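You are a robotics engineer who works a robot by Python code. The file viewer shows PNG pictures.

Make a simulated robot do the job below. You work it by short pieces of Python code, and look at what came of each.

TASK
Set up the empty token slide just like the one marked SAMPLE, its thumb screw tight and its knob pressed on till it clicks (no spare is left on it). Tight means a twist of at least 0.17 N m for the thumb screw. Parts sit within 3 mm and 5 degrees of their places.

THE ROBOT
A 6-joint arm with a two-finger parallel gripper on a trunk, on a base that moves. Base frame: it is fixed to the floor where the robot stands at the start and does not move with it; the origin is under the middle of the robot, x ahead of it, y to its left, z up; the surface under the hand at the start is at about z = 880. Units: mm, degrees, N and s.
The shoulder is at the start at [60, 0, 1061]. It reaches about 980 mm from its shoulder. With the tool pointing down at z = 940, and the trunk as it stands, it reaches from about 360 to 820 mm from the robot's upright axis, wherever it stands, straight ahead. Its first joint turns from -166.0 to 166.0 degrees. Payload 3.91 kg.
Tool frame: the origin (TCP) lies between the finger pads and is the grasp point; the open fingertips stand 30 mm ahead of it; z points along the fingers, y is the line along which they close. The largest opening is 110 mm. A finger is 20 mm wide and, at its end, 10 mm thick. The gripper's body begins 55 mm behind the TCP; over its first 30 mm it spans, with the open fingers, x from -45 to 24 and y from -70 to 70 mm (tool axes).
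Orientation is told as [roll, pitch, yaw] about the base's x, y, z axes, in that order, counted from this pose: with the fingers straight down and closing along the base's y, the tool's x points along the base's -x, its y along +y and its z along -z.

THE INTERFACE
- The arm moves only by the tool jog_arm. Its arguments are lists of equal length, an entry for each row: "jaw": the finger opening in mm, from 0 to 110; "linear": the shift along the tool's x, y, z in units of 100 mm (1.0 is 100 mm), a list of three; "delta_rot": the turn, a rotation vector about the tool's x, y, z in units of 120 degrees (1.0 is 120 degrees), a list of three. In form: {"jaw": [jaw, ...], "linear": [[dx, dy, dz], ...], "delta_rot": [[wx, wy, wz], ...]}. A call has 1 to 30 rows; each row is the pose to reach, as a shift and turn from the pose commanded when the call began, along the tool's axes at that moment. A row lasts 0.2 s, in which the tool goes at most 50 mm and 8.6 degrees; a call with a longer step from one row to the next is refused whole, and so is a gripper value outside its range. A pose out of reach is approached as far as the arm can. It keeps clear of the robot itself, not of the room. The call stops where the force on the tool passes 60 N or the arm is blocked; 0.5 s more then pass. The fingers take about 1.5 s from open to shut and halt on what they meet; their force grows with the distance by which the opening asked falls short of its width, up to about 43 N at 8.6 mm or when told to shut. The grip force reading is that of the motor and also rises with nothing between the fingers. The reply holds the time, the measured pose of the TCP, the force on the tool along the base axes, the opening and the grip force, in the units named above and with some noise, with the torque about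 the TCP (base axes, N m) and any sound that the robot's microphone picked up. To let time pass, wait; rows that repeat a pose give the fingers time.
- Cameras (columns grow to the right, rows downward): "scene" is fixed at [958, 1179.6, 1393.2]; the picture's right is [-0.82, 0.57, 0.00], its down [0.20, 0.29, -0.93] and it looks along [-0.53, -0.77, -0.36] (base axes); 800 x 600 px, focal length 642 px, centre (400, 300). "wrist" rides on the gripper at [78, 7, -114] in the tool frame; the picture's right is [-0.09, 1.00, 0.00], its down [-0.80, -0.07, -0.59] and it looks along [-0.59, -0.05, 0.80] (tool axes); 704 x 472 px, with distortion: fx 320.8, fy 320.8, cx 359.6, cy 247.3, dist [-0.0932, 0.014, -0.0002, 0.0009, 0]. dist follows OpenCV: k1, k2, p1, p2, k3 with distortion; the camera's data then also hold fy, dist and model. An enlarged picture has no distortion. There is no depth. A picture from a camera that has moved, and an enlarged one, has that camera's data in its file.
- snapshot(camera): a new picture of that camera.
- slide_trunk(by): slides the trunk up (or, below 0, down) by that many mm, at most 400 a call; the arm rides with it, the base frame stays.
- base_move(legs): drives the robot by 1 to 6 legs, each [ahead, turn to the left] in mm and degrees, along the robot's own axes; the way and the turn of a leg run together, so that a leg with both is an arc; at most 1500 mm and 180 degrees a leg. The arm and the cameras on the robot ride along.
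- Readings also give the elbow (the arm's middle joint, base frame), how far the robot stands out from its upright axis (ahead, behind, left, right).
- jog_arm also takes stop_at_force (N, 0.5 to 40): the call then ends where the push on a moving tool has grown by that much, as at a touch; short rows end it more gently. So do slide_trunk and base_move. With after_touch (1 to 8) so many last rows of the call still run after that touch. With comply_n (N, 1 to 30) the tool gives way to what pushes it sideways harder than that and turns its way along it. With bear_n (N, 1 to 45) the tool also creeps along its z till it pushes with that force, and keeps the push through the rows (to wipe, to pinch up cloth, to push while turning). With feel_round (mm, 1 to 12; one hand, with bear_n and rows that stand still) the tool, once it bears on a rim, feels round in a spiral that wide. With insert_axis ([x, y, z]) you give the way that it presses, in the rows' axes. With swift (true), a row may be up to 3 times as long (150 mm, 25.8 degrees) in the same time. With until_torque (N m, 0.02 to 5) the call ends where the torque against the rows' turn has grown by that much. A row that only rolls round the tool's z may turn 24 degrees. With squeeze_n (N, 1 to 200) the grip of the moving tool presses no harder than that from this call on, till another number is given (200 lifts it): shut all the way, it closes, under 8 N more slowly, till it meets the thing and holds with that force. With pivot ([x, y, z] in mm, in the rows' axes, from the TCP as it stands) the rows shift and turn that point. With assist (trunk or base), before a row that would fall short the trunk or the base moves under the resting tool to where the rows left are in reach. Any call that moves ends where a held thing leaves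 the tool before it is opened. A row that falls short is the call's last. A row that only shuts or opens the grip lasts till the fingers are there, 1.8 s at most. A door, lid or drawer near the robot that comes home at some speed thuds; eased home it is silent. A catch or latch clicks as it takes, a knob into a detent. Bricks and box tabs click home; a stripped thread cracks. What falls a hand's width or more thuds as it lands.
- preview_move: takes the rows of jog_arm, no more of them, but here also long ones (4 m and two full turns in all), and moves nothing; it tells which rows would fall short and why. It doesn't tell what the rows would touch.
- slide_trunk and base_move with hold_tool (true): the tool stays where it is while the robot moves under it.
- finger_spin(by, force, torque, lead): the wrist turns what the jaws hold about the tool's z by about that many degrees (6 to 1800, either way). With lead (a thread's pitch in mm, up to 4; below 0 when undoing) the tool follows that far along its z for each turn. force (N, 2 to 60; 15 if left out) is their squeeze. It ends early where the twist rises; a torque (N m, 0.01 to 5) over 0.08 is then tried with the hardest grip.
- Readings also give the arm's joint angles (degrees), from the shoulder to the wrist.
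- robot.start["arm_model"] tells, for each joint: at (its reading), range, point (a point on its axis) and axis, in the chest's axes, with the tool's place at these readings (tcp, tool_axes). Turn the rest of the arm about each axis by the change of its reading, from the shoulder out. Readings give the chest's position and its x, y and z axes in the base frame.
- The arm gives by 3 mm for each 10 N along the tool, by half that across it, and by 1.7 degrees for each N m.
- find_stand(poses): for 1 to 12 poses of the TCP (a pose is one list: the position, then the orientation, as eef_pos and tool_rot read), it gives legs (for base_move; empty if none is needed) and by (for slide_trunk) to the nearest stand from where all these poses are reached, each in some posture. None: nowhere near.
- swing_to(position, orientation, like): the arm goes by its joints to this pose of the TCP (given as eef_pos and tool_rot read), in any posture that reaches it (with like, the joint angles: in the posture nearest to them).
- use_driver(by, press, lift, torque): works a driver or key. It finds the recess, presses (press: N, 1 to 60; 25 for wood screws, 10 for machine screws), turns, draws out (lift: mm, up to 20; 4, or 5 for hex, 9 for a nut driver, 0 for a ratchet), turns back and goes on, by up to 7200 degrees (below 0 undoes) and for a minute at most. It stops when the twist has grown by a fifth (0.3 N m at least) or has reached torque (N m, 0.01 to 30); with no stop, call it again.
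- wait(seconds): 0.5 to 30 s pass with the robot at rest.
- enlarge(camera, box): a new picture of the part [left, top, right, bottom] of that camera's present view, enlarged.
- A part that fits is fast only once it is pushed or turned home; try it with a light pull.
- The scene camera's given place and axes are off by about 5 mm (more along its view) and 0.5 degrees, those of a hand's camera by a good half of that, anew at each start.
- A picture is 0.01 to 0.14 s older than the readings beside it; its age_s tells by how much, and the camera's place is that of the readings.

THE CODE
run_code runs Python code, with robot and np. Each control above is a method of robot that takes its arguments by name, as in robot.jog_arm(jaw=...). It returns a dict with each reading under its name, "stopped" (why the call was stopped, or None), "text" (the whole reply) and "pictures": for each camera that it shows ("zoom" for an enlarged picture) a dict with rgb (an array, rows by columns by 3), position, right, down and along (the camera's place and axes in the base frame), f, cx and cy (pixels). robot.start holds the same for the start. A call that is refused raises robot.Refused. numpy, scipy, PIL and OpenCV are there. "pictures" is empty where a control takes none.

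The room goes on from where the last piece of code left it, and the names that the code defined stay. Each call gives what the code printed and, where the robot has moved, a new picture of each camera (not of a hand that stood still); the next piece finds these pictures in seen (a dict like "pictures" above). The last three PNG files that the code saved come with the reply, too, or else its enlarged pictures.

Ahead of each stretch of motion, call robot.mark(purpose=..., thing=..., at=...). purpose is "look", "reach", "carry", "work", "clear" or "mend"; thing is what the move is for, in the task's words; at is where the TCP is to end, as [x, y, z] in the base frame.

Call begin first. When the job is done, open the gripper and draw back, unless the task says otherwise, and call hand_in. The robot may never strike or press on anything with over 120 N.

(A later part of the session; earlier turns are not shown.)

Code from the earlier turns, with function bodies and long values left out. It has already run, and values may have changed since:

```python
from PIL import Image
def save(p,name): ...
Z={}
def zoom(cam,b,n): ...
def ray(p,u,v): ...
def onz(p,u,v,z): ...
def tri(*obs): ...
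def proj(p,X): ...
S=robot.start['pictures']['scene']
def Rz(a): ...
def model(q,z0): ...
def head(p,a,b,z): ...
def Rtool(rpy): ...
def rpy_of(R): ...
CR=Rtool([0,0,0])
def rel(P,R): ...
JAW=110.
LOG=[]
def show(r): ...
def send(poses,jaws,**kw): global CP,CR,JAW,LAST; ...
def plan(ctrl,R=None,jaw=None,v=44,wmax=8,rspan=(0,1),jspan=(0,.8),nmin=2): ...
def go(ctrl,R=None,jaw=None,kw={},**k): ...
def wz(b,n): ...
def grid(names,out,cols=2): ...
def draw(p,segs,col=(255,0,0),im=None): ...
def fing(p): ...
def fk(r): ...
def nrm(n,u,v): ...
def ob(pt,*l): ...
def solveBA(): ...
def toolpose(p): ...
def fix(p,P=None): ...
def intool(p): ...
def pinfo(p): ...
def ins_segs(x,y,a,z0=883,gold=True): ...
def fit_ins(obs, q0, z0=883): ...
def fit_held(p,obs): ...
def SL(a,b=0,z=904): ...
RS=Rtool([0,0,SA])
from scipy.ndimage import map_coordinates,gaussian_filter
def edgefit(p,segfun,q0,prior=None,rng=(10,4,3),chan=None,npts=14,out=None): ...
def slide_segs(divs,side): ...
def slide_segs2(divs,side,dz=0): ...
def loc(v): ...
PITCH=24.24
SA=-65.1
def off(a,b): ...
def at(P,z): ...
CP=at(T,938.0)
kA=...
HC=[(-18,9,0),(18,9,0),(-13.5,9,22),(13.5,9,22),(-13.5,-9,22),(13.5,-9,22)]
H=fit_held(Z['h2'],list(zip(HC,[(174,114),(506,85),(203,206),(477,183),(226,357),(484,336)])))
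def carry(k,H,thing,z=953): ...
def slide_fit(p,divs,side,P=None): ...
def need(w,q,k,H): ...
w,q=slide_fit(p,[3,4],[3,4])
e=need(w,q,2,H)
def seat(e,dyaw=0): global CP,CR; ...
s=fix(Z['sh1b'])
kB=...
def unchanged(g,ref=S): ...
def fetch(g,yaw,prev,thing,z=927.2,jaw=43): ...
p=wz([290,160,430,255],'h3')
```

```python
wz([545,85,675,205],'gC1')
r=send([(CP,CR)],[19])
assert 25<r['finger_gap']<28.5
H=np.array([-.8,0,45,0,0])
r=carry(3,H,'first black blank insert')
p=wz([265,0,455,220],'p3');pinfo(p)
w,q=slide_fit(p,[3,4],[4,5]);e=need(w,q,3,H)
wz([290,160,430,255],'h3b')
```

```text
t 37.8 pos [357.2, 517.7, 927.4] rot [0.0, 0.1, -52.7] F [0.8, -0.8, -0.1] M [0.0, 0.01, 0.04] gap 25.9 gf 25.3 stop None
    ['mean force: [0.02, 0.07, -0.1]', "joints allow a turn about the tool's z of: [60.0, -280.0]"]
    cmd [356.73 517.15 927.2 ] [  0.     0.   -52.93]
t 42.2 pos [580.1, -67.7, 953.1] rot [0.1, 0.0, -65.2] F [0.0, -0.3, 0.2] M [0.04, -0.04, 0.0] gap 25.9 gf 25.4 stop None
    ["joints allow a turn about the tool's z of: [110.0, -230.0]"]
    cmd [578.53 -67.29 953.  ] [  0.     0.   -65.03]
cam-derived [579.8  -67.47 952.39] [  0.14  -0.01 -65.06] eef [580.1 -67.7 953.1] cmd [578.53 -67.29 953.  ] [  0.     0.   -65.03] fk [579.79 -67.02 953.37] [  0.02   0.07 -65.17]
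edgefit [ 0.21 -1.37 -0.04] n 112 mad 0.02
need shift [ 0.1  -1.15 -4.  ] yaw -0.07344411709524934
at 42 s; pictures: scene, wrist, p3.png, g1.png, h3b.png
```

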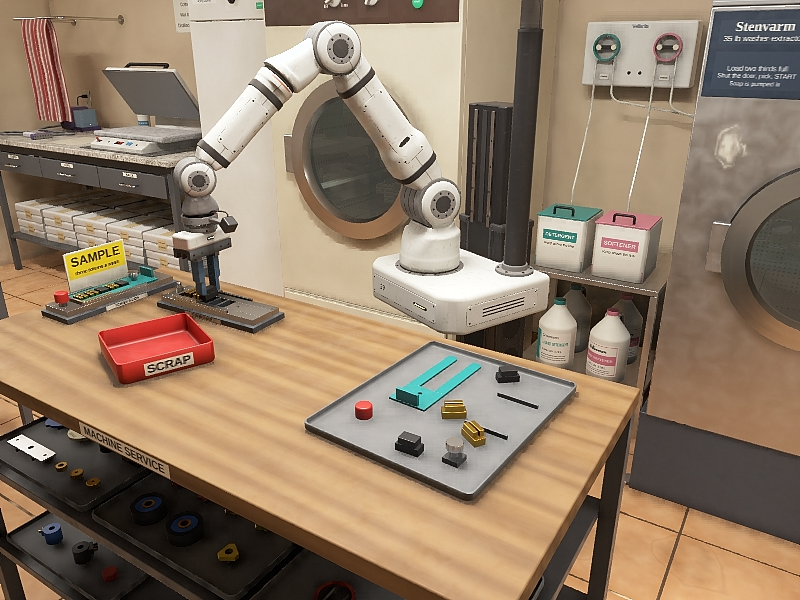

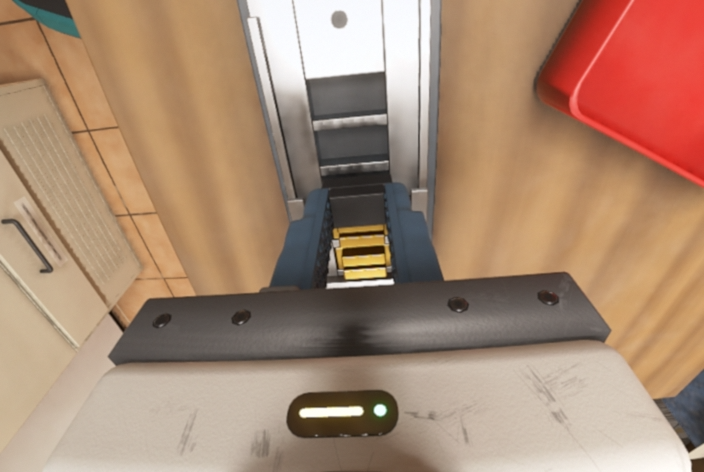

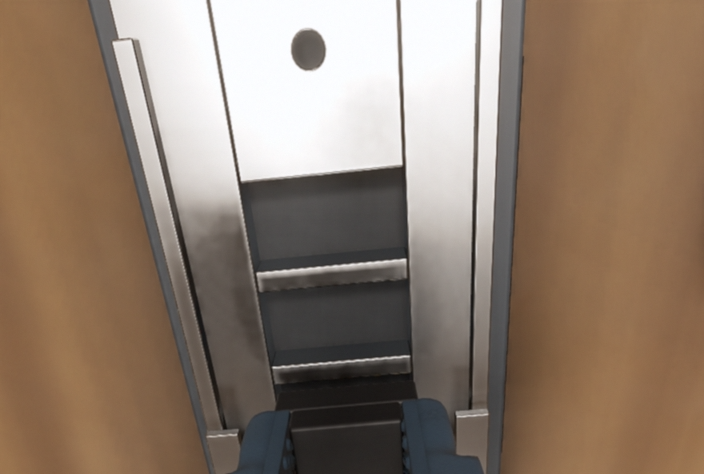

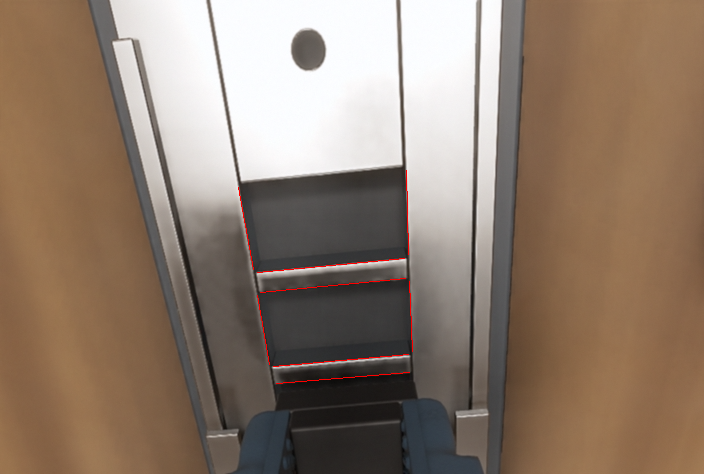

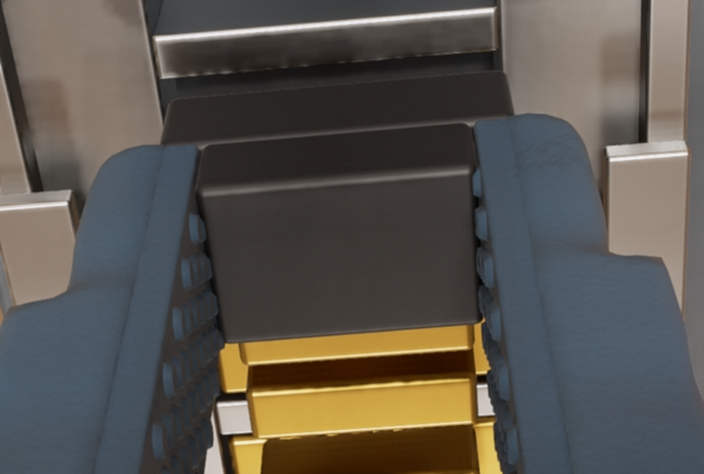

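```python
H=fit_held(Z['h3b'],list(zip(HC,[(170,99),(506,70),(197,191),(476,167),(222,344),(482,322)])))
e=need(w,q,3,H)
w3,q3=w,q
print('hole',loc(onz(w,308.5,49.5,904))-[q[0],q[1],0],np.linalg.norm(onz(w,291,49,904)-onz(w,326,49,904)))
print('rail',loc(onz(w,113,40,908.5))-[q[0],q[1],0],loc(onz(w,133,38,908.5))-[q[0],q[1],0],loc(onz(w,139,40,904))-[q[0],q[1],0],loc(onz(w,476,20,904))-[q[0],q[1],0],loc(onz(w,481,20,908.5))-[q[0],q[1],0])
z=seat(e)
```

```text
held bottom centre [-0.7  -0.12 44.85 -0.06 -0.18] err 3.0
need shift [ 0.21 -1.03 -4.15] yaw -0.25363202967990617
hole [-129.47    0.08    0.  ] 7.14091859426328
rail [-134.33  -37.86    4.5 ] [-134.29  -33.85    4.5 ] [-134.05  -33.93    0.  ] [-131.18   34.02    0.  ] [-131.     34.28    4.5 ]
t 44.2 pos [578.6, -68.3, 935.5] rot [0.2, 0.0, -65.2] F [-1.0, 0.6, 0.8] M [-0.03, -0.03, 0.01] gap 25.9 gf 25.5 stop stopped in row 6: the force on the tool changed by as much as was asked; the commanded pose now lies on the row's line, as far along as the tool got
    ["joints allow a turn about the tool's z of: [110.0, -230.0]", "stopped in row 6: the force on the tool changed by as much as was asked; the commanded pose now lies on the row's line, as far along as the tool got"]
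    cmd [578.6 -68.3 935.5] [  0.     0.   -65.03]
cam-derived [579.41 -68.37 935.34] [  0.1   -0.04 -65.09] eef [578.6 -68.3 935.5] cmd [578.6 -68.3 935.5] [  0.     0.   -65.03] fk [578.75 -67.59 936.7 ] [  0.15   0.07 -65.25]
z 935.7579257970917
at 44 s; pictures: scene, wrist, pd.png, b3.png
```

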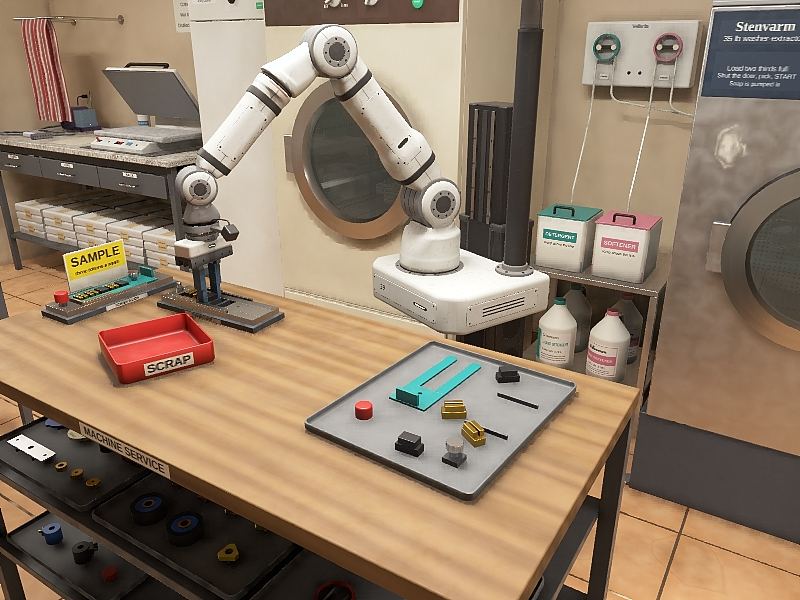

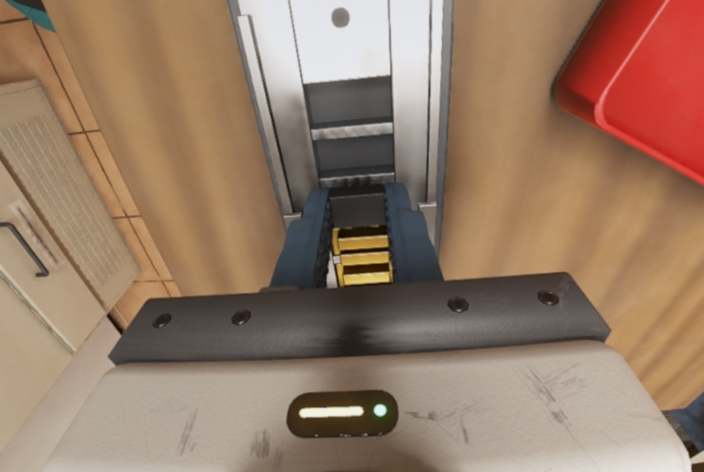

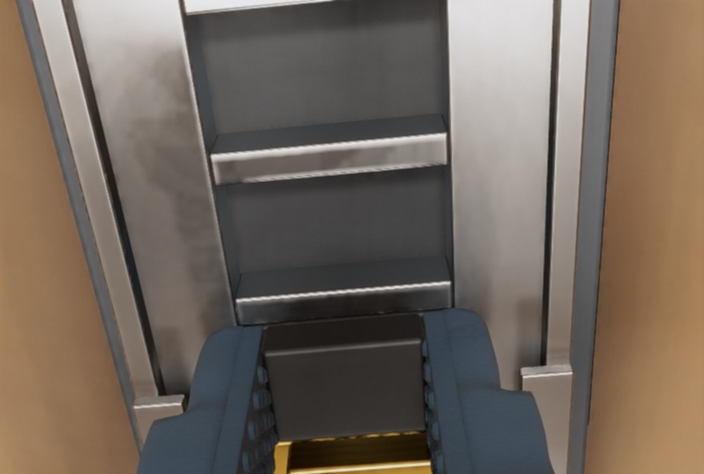

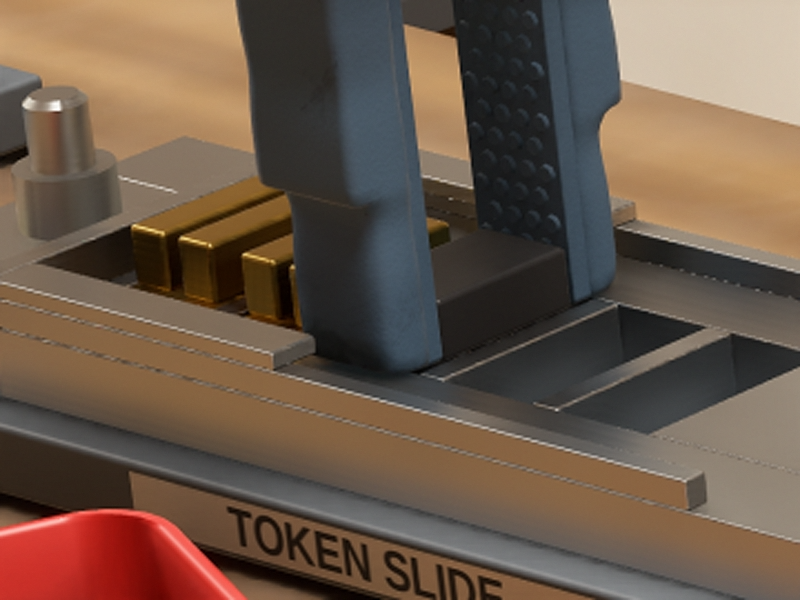

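```python
s=fix(Z['c2'])
gC=fit_ins([(s,l,u) for l,u in [((18,-9,0),(358,542)),((18,9,0),(443,518)),((18,-9,12),(359,486)),((18,9,12),(446,460)),((-18,-9,0),(251,440)),((-13.5,-9,22),(266,346)),((13.5,-9,22),(348,420)),((13.5,9,22),(435,397)),((-13.5,9,22),(353,321))]],[445,610,81])
r=fetch(gC,gC[2]-90,'first black blank insert','third gold token insert')
p=wz([290,160,430,255],'h4');pinfo(p)
```

```text
fit [444.37 608.36  80.97] maxerr 3.7
diff 1.5941666666666667
t 44.8 pos [576.6, -69.0, 936.3] rot [0.2, 0.0, -65.2] F [-1.0, 0.4, 1.6] M [-0.01, 0.05, -0.02] gap 33.0 gf 0.0 stop None
    ['mean force: [0.29, 0.34, 0.92]', "joints allow a turn about the tool's z of: [110.0, -230.0]"]
    cmd [577.77 -67.85 935.46] [  0.     0.   -65.03]
t 49.6 pos [444.9, 608.0, 928.0] rot [0.1, 0.1, -9.3] F [-0.4, -0.1, -0.1] M [0.0, 0.01, 0.02] gap 41.2 gf 0.1 stop None
    ["joints allow a turn about the tool's z of: [100.0, -240.0]"]
    cmd [444.37 608.36 927.2 ] [ 0.    0.   -9.03]
cam-derived [445.42 607.54 927.04] [ 0.16  0.18 -9.09] eef [444.9 608.  928. ] cmd [444.37 608.36 927.2 ] [ 0.    0.   -9.03] fk [445.32 608.21 927.12] [ 0.07  0.17 -9.27]
at 50 s; pictures: scene, wrist, h4.png
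```

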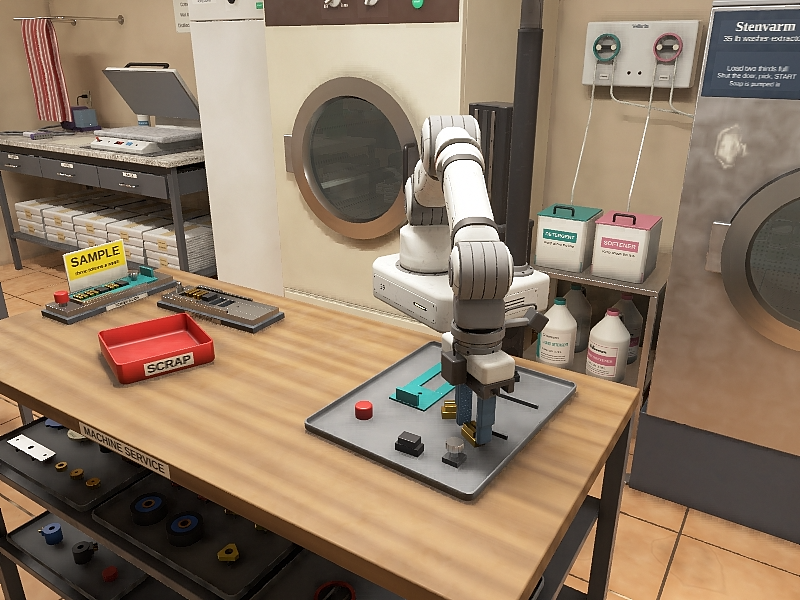

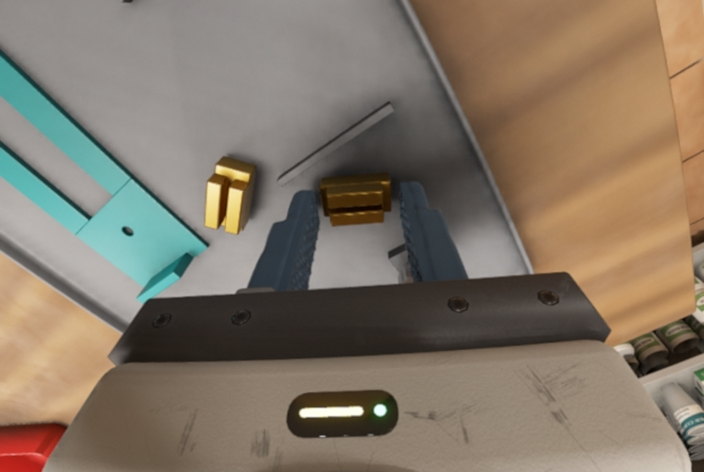

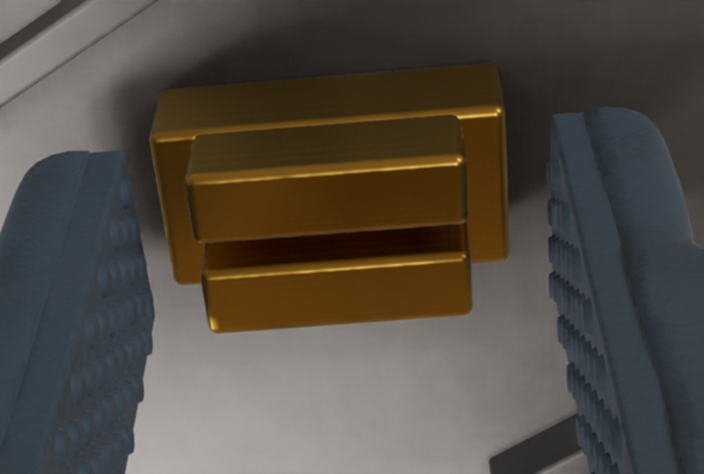

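```python
wz([60,165,230,310],'fk3')
r=send([(CP,CR)],[19])
assert 25<r['finger_gap']<28.5
H=np.array([.5,0,45,0,0])
r=carry(4,H,'third gold token insert')
p=wz([255,20,455,200],'p4');pinfo(p)
w,q=slide_fit(p,[4],[5]);e=need(w,q,4,H)
wz([290,160,430,255],'h4b')
```

```text
t 50.6 pos [442.1, 609.5, 927.0] rot [0.0, 0.1, -9.3] F [-0.5, 0.2, 0.0] M [-0.02, 0.02, -0.04] gap 26.4 gf 28.4 stop None
    ['mean force: [-0.13, -0.14, 0.55]', "joints allow a turn about the tool's z of: [100.0, -240.0]"]
    cmd [444.37 608.36 927.2 ] [ 0.    0.   -9.03]
t 55.2 pos [570.2, -45.1, 955.3] rot [0.0, -0.1, -65.2] F [0.7, -0.2, -1.0] M [-0.01, 0.0, 0.02] gap 26.5 gf 28.5 stop None
    ["joints allow a turn about the tool's z of: [110.0, -230.0]"]
    cmd [568.87 -46.48 953.  ] [  0.     0.   -65.03]
cam-derived [570.63 -45.39 953.29] [ -0.07  -0.06 -64.93] eef [570.2 -45.1 955.3] cmd [568.87 -46.48 953.  ] [  0.     0.   -65.03] fk [569.43 -45.51 955.24] [  0.04  -0.1  -65.03]
edgefit [ 0.85 -0.89 -0.  ] n 56 mad 0.52
need shift [ 0.7  -0.53 -4.  ] yaw -0.16827842392746106
at 55 s; pictures: scene, wrist, p4.png, g1.png, h4b.png
```

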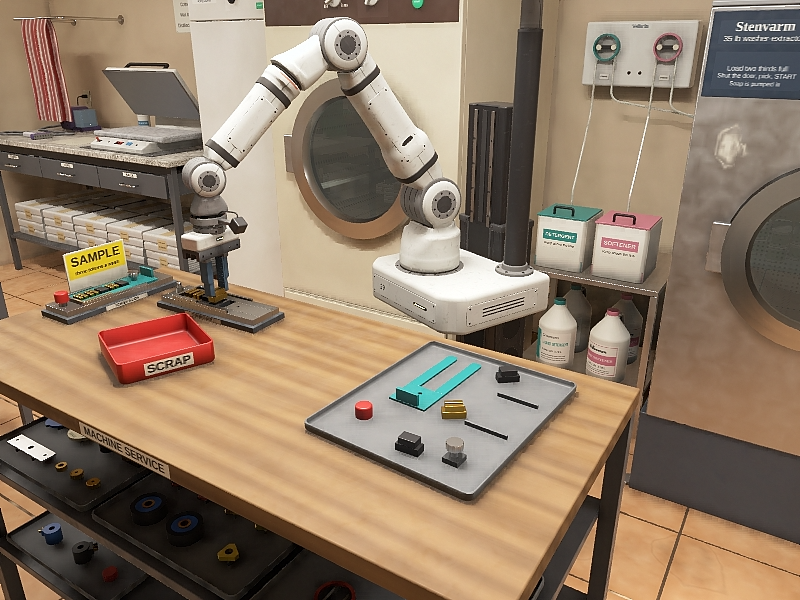

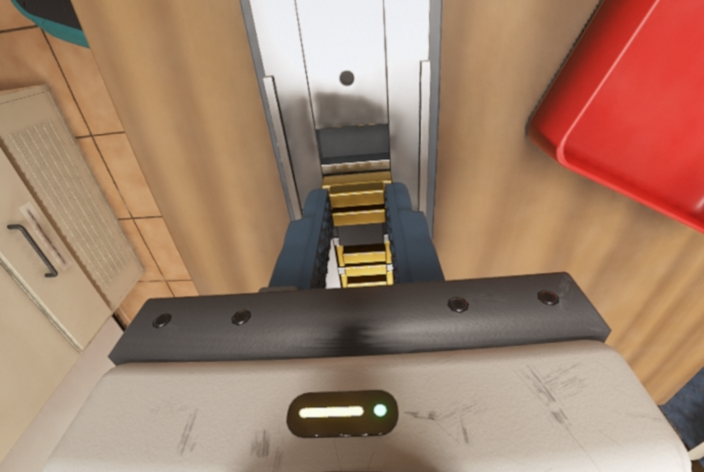

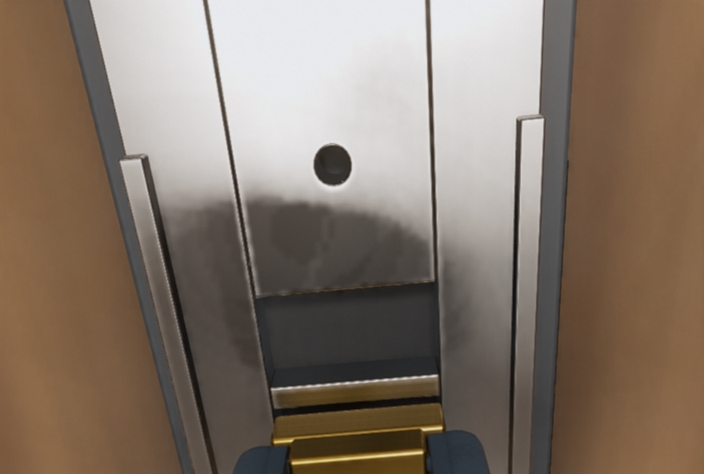

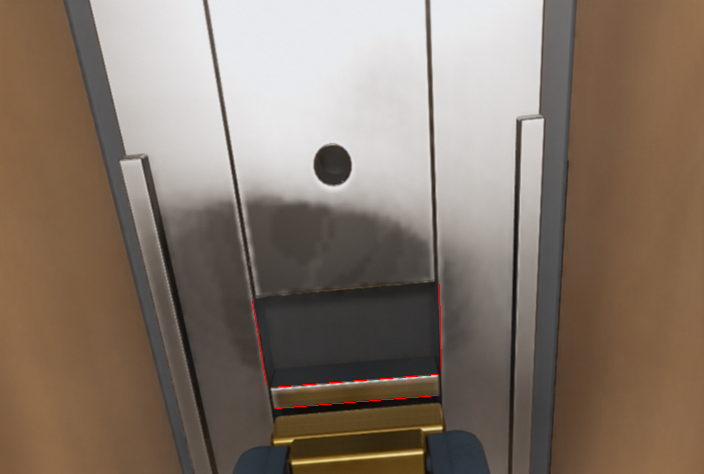

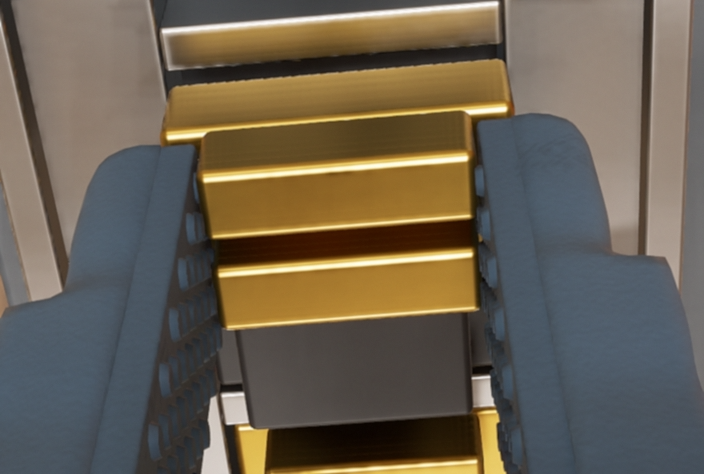

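```python
CP=CP+[0,0,1.3]
H=fit_held(Z['h4b'],list(zip(HC,[(170,87),(506,58),(198,177),(475,154),(222,331),(481,310)])))
w,q=slide_fit(Z['p4'],[4],[5]);e=need(w,q,4,H)
o=np.array([q[0],q[1],0])
print('hole',loc(onz(w,332.5,164,904))-o)
print('rail',[loc(onz(w,*uv,908.5))-o for uv in[(120,160),(142,158),(521,120),(544,118)]])
z=seat(e)
```

```text
held bottom centre [ 0.43 -0.04 45.39 -0.13 -0.04] err 3.3
edgefit [ 1.37 -0.9   0.02] n 56 mad 0.04
need shift [ 1.15 -0.53 -4.91] yaw -0.18089730962201145
hole [-129.47   -0.04    0.  ]
rail [array([-134.04,  -38.02,    4.5 ]), array([-134.01,  -33.98,    4.5 ]), array([-134.05,   33.98,    4.5 ]), array([-134.01,   38.  ,    4.5 ])]
t 56.5 pos [568.8, -47.3, 948.4] rot [0.0, -0.1, -65.2] F [-0.5, 0.5, -0.6] M [0.04, 0.03, -0.03] gap 26.5 gf 28.1 stop stopped in row 4: the force on the tool changed by as much as was asked; the commanded pose now lies on the row's line, as far along as the tool got
    ["joints allow a turn about the tool's z of: [110.0, -230.0]", "stopped in row 4: the force on the tool changed by as much as was asked; the commanded pose now lies on the row's line, as far along as the tool got"]
    cmd [568.8 -47.3 948.4] [  0.     0.   -65.03]
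cam-derived [569.38 -46.96 947.58] [  0.02  -0.06 -65.02] eef [568.8 -47.3 948.4] cmd [568.8 -47.3 948.4] [  0.     0.   -65.03] fk [569.17 -47.26 949.56] [ -0.07  -0.04 -65.13]
z 948.4733012884853
at 57 s; pictures: scene, wrist, g1.png, pd.png, b3.png
```

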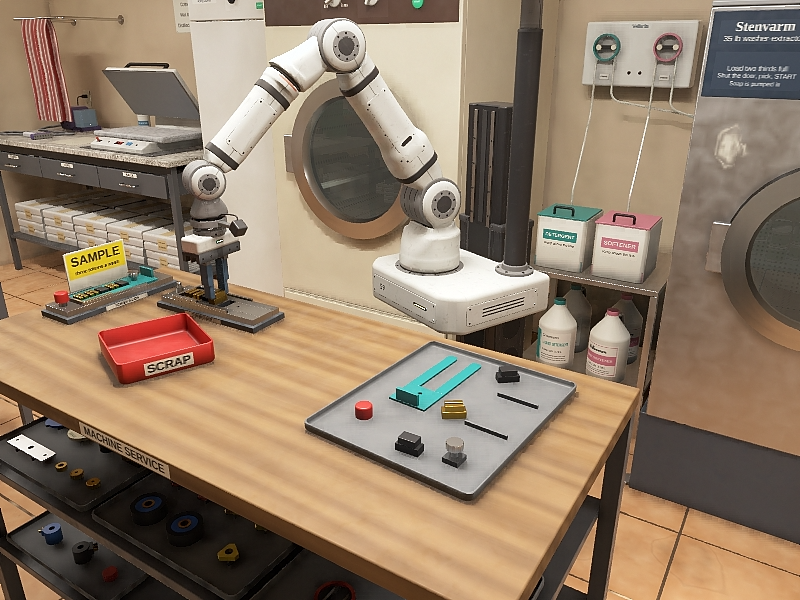

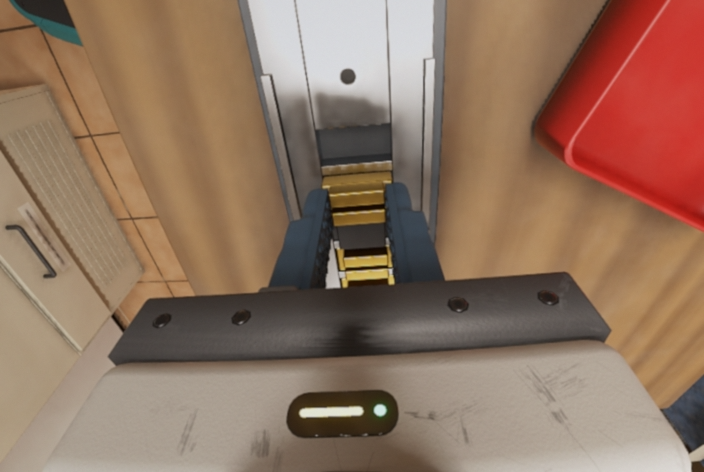

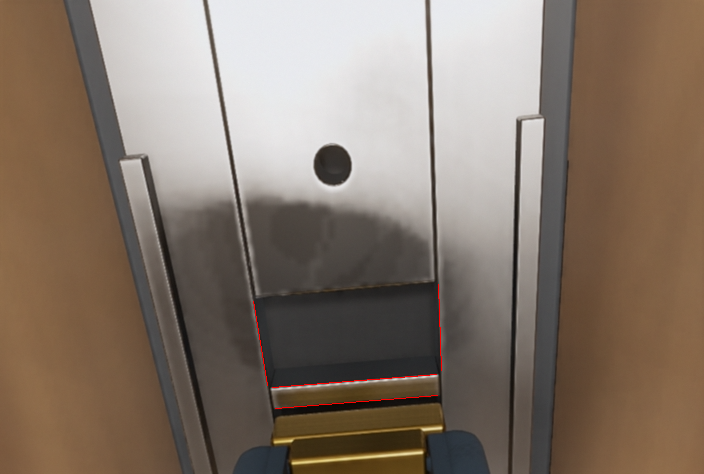

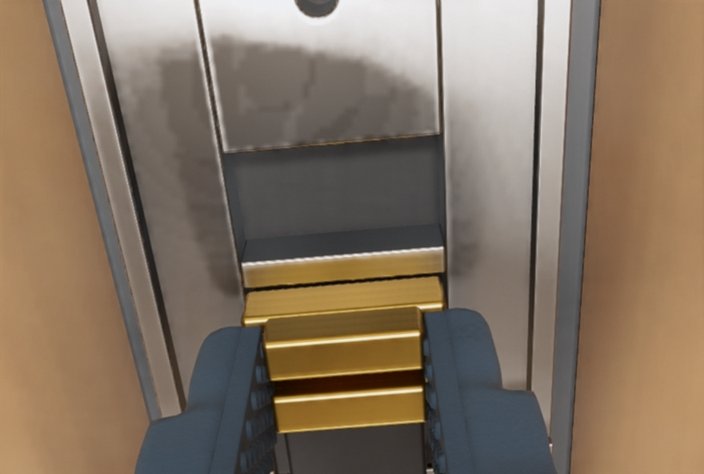

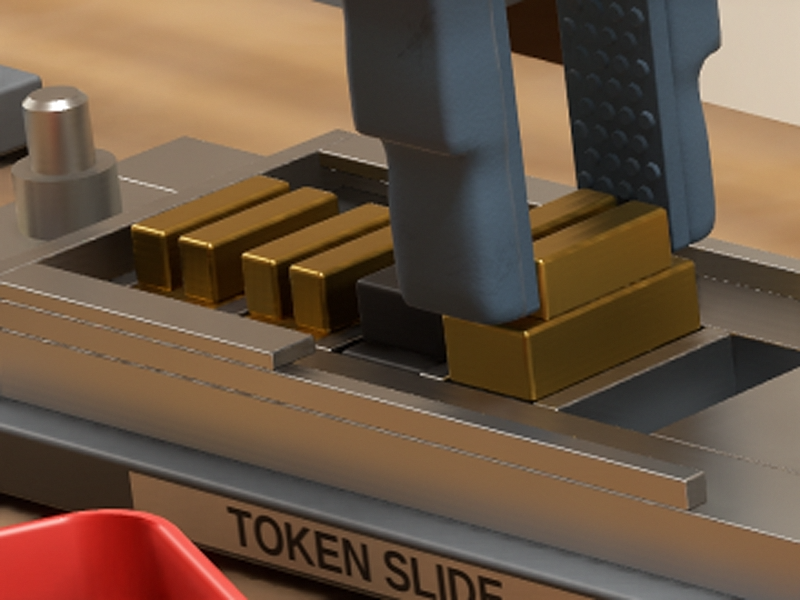

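```python
p=wz([255,20,455,200],'p4b')
w,q=slide_fit(p,[4],[5]);e=need(w,q,4,H)
o=np.array([q[0],q[1],0])
p=wz([300,140,420,220],'h4c')
wz([290,160,430,255],'h4d')
Image.fromarray(Z['p4b']['rgb']).save('g1.png')
```

```text
edgefit [ 0.81 -0.64 -0.08] n 56 mad 0.25
need shift [-0.44  0.27  1.22] yaw -0.19908773899582854
at 57 s; pictures: h4c.png, h4d.png, g1.png
```

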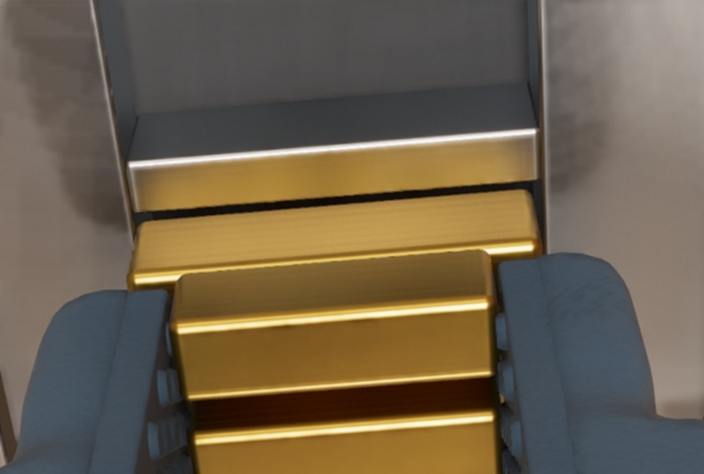

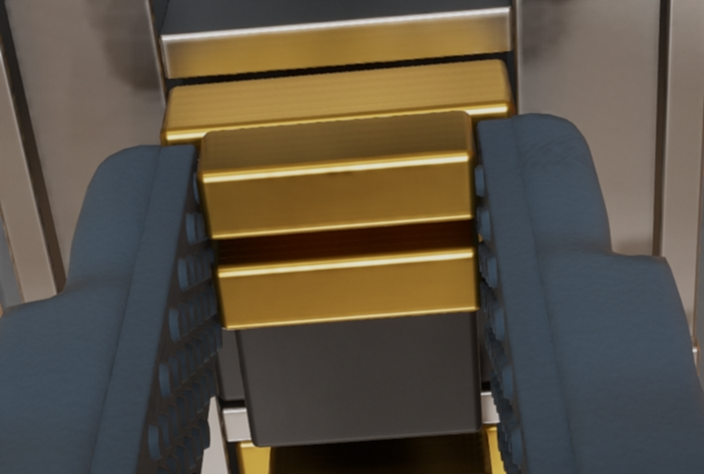

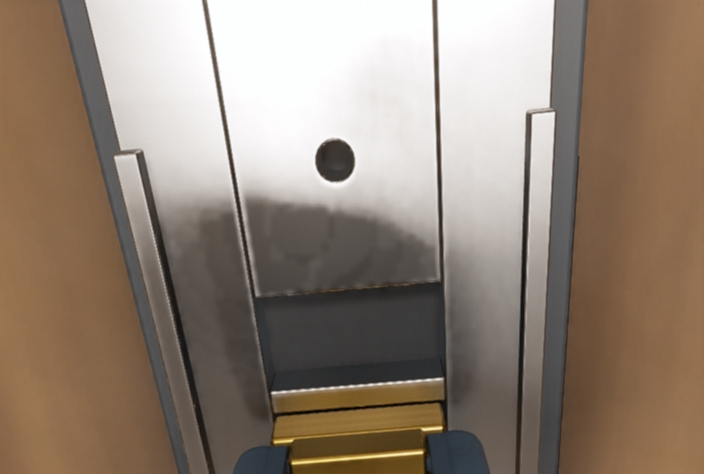

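```python
T=CP+off(-.7,.3);R=CR
r=send([(at(T,z),R) for z in(948.8,947,944,940,937,935)],[JAW]*6,stop_at_force=4)
p=wz([270,80,450,240],'pd');pinfo(p)
z=np.mean([r['eef_pos'][2],toolpose(p)[0][2]+.7,fk(r)[0][2]-.4,fk(r)[0][2]-.4]);print(z)
if r['stopped']: CP=at(T,z);CR=R
zoom('scene',[175,275,235,320],'b3');
```

```text
t 57.7 pos [568.1, -46.7, 949.0] rot [0.0, -0.1, -65.2] F [0.2, -1.2, -0.3] M [0.02, -0.03, -0.06] gap 26.5 gf 28.4 stop stopped in row 3: the force on the tool changed by as much as was asked; the commanded pose now lies on the row's line, as far along as the tool got
    ["joints allow a turn about the tool's z of: [110.0, -230.0]", "stopped in row 3: the force on the tool changed by as much as was asked; the commanded pose now lies on the row's line, as far along as the tool got"]
    cmd [568.1 -46.7 949. ] [  0.     0.   -65.03]
cam-derived [569.71 -45.88 948.71] [  0.09  -0.17 -65.01] eef [568.1 -46.7 949. ] cmd [568.1 -46.7 949. ] [  0.     0.   -65.03] fk [568.36 -46.31 949.68] [  0.04  -0.1  -65.13]
949.2434508664002
at 58 s; pictures: scene, wrist, pd.png, b3.png
```

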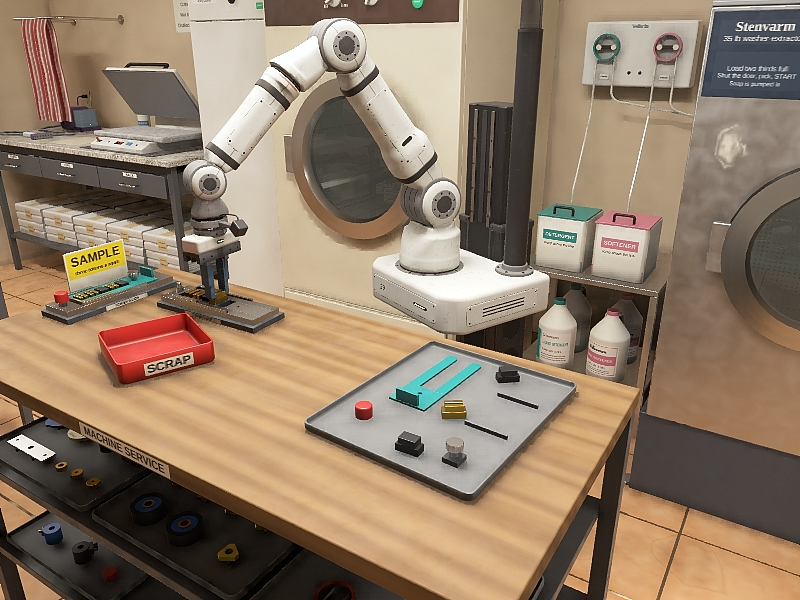

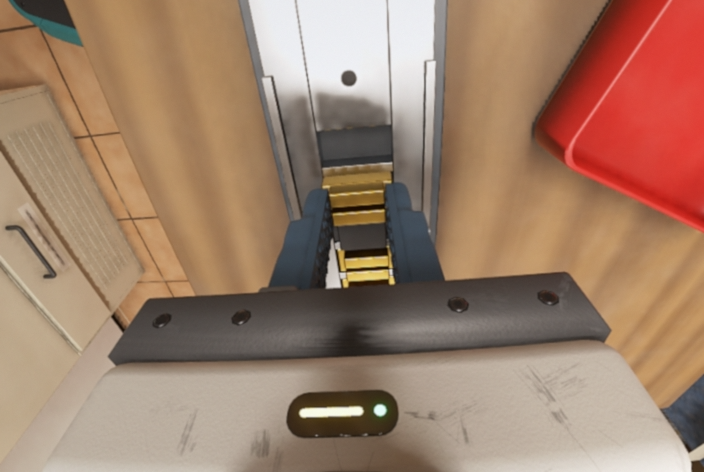

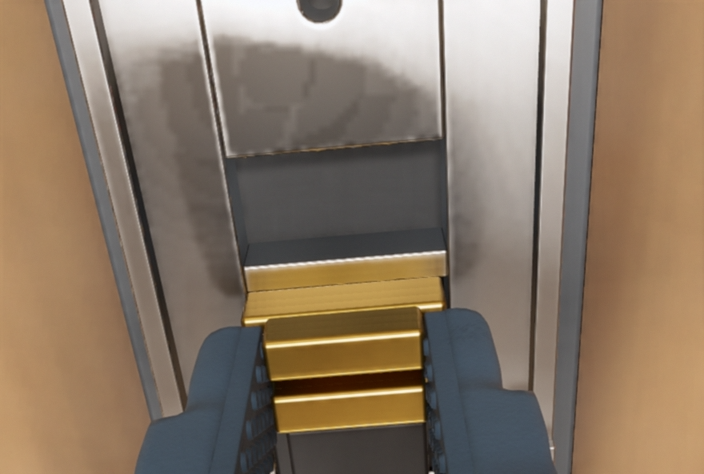

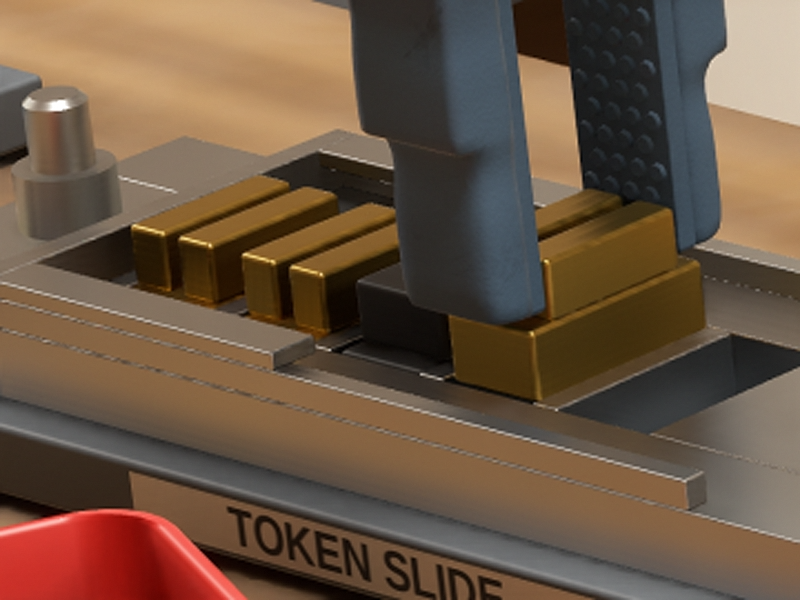

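```python
p=wz([255,20,455,200],'p4b')
w,q=slide_fit(p,[4],[5]);e=need(w,q,4,H)
p=wz([300,140,420,220],'h4e')
def crop(n,b,k=4): return Image.fromarray(Z[n]['rgb']).crop(b).resize(((b[2]-b[0])*k,(b[3]-b[1])*k),Image.BICUBIC)
grid([crop('h4c',(90,150,230,290)),crop('h4c',(450,120,590,260)),crop('h4e',(90,150,230,290)),crop('h4e',(450,120,590,260))],'g1.png')
for l in LOG[-3:]: print(l[2]['joint angles'],l[2]['chest position'])
```

```text
edgefit [ 1.36 -0.12 -0.17] n 43 mad 0.24
need shift [0.72 0.56 0.15] yaw -0.29913476162140284
[5.1, 28.3, 0.0, 106.8, -0.1, 44.8, 60.0] [0.4, 0.2, 1061.4]
[5.3, 28.8, 0.0, 107.0, -0.1, 44.2, 59.9] [0.7, 0.2, 1061.4]
[5.2, 28.7, 0.0, 107.2, -0.1, 44.0, 60.0] [0.4, 0.2, 1061.4]
at 58 s; pictures: p4b.png, h4e.png, g1.png
```

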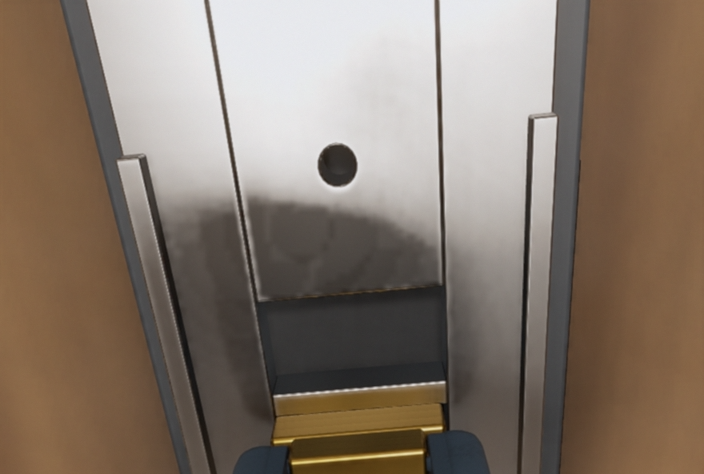

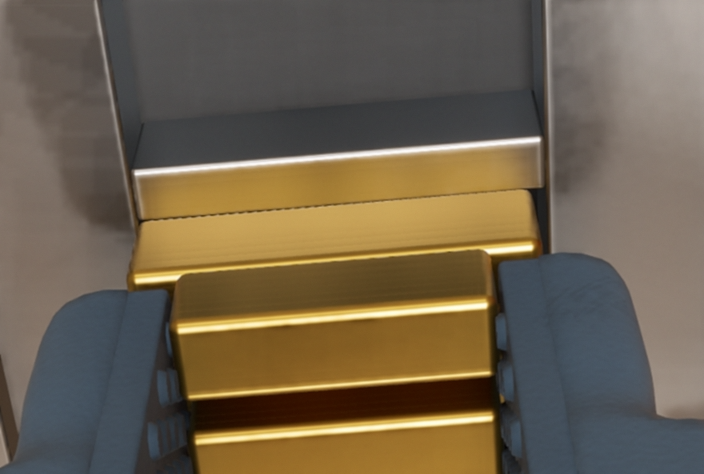

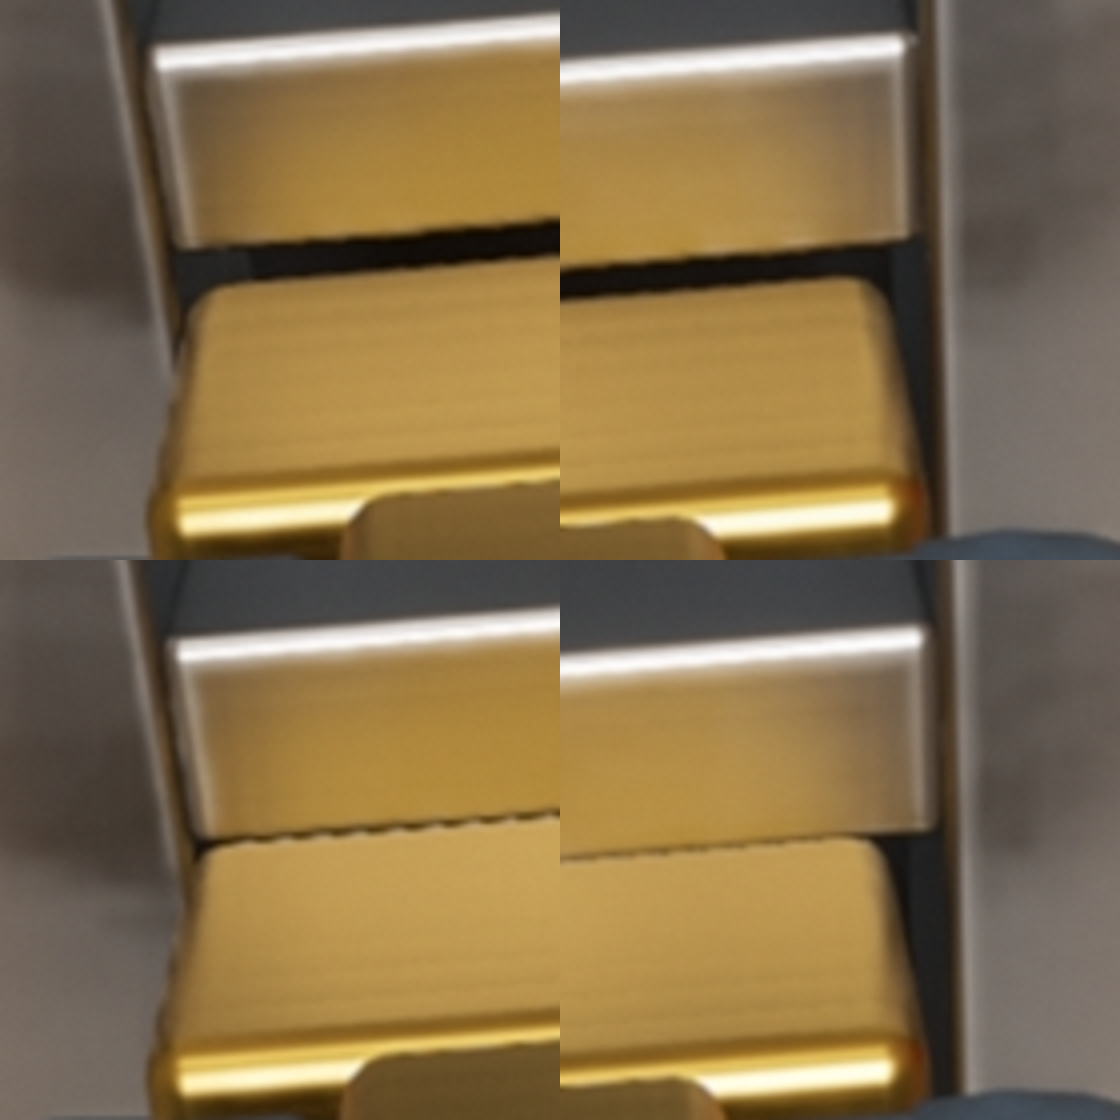

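```python
def zest(r,p): return np.mean([r['eef_pos'][2],toolpose(p)[0][2]+.7,fk(r)[0][2]-.4,fk(r)[0][2]-.4])
def pest(r,p): return np.mean([r['eef_pos'],toolpose(p)[0]+[-.6,0,.7],fk(r)[0]-[0,0,.4],fk(r)[0]-[0,0,.4]],0)
T=CP+off(.4,.7);R=Rz(-.15)@CR
r=send([(at(T,z),R) for z in(950.2,949.5,947.5,944,940,937,935)],[JAW]*7,stop_at_force=4)
p=wz([300,140,420,220],'h4f');pinfo(p);z=zest(r,p)
if r['stopped']: CP=at(T,z);CR=R
if z>944:
    r=send([(CP,CR)]*3,[JAW]*3,bear_n=6,feel_round=1.5)
    p=wz([300,140,420,220],'h4g');pinfo(p);CP=pest(r,p)
zoom('scene',[175,275,235,320],'b3');
```

```text
t 59.8 pos [570.3, -45.9, 937.2] rot [0.0, -0.1, -65.2] F [0.1, -0.5, 0.8] M [0.01, -0.04, 0.05] gap 26.5 gf 28.0 stop stopped in row 7: the force on the tool changed by as much as was asked; the commanded pose now lies on the row's line, as far along as the tool got
    ["joints allow a turn about the tool's z of: [110.0, -230.0]", "stopped in row 7: the force on the tool changed by as much as was asked; the commanded pose now lies on the row's line, as far along as the tool got"]
    cmd [570.3 -45.9 937.2] [ -0.   -0.1 -65.2]
cam-derived [570.14 -46.77 937.04] [  0.13  -0.19 -64.97] eef [570.3 -45.9 937.2] cmd [570.3 -45.9 937.2] [ -0.   -0.1 -65.2] fk [569.7  -46.19 938.55] [  0.08  -0.04 -65.1 ]
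at 60 s; pictures: scene, wrist, h4f.png, b3.png
```

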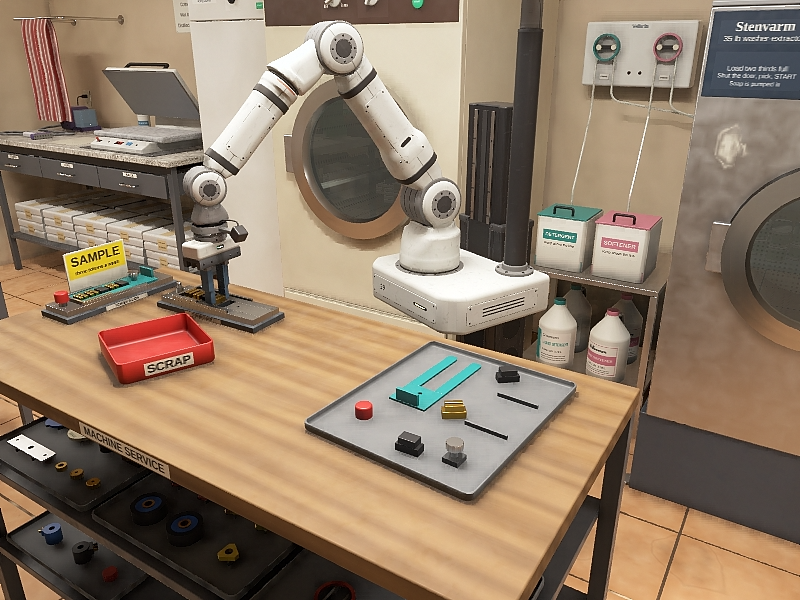

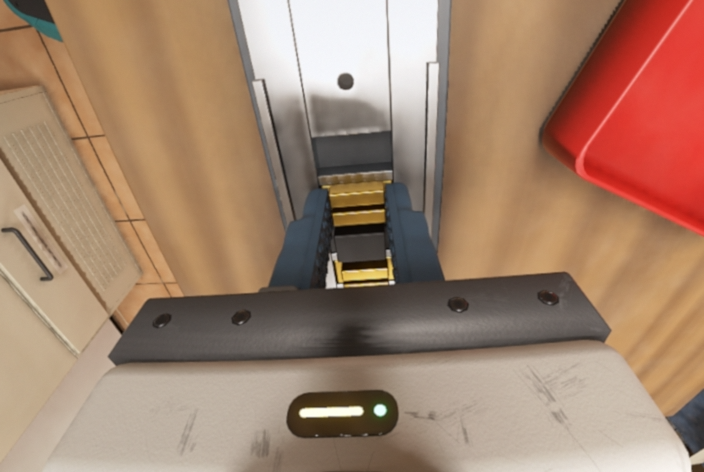

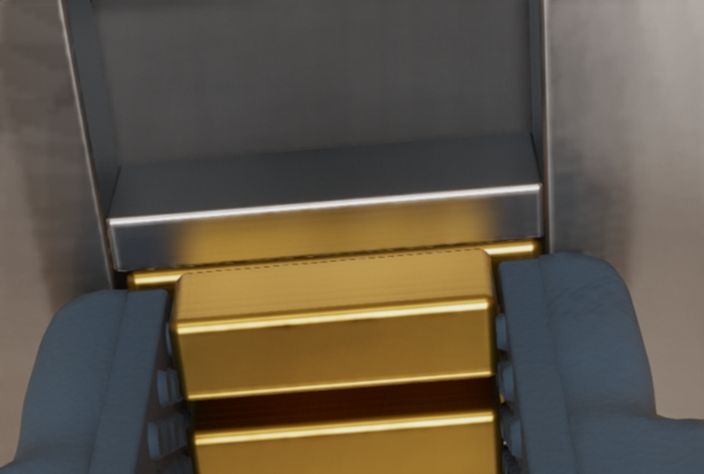

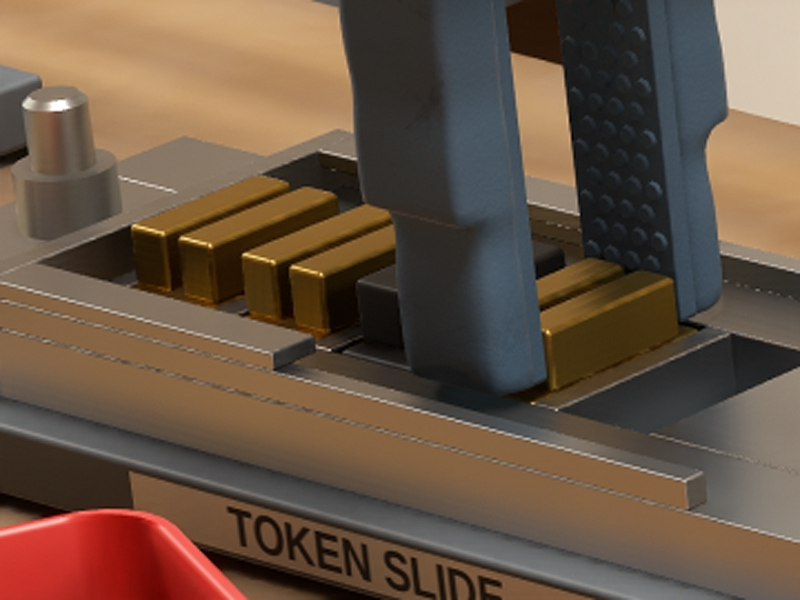

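```python
r=fetch(kA,kA[2]+90,'third gold token insert','second black blank insert')
p=wz([290,160,430,255],'h5');pinfo(p)
```

```text
diff 1.1841666666666666
t 60.5 pos [570.4, -45.8, 936.9] rot [0.0, -0.1, -65.2] F [-1.0, 0.1, 0.1] M [0.01, -0.03, -0.02] gap 32.5 gf 0.0 stop None
    ['mean force: [-0.08, -0.29, 0.34]', "joints allow a turn about the tool's z of: [110.0, -230.0]"]
    cmd [569.65 -46.92 937.81] [  0.     0.   -65.18]
t 65.3 pos [532.1, 580.6, 926.6] rot [-0.2, 0.1, 25.2] F [0.6, -0.4, 0.6] M [0.02, 0.02, 0.02] gap 43.3 gf 0.0 stop None
    ["joints allow a turn about the tool's z of: [140.0, -190.0]"]
    cmd [532.04 579.11 927.2 ] [ 0.    0.   25.01]
cam-derived [532.89 580.99 926.66] [-0.04 -0.04 25.16] eef [532.1 580.6 926.6] cmd [532.04 579.11 927.2 ] [ 0.    0.   25.01] fk [532.16 579.65 928.01] [-0.21  0.01 25.15]
at 65 s; pictures: scene, wrist, h5.png
```

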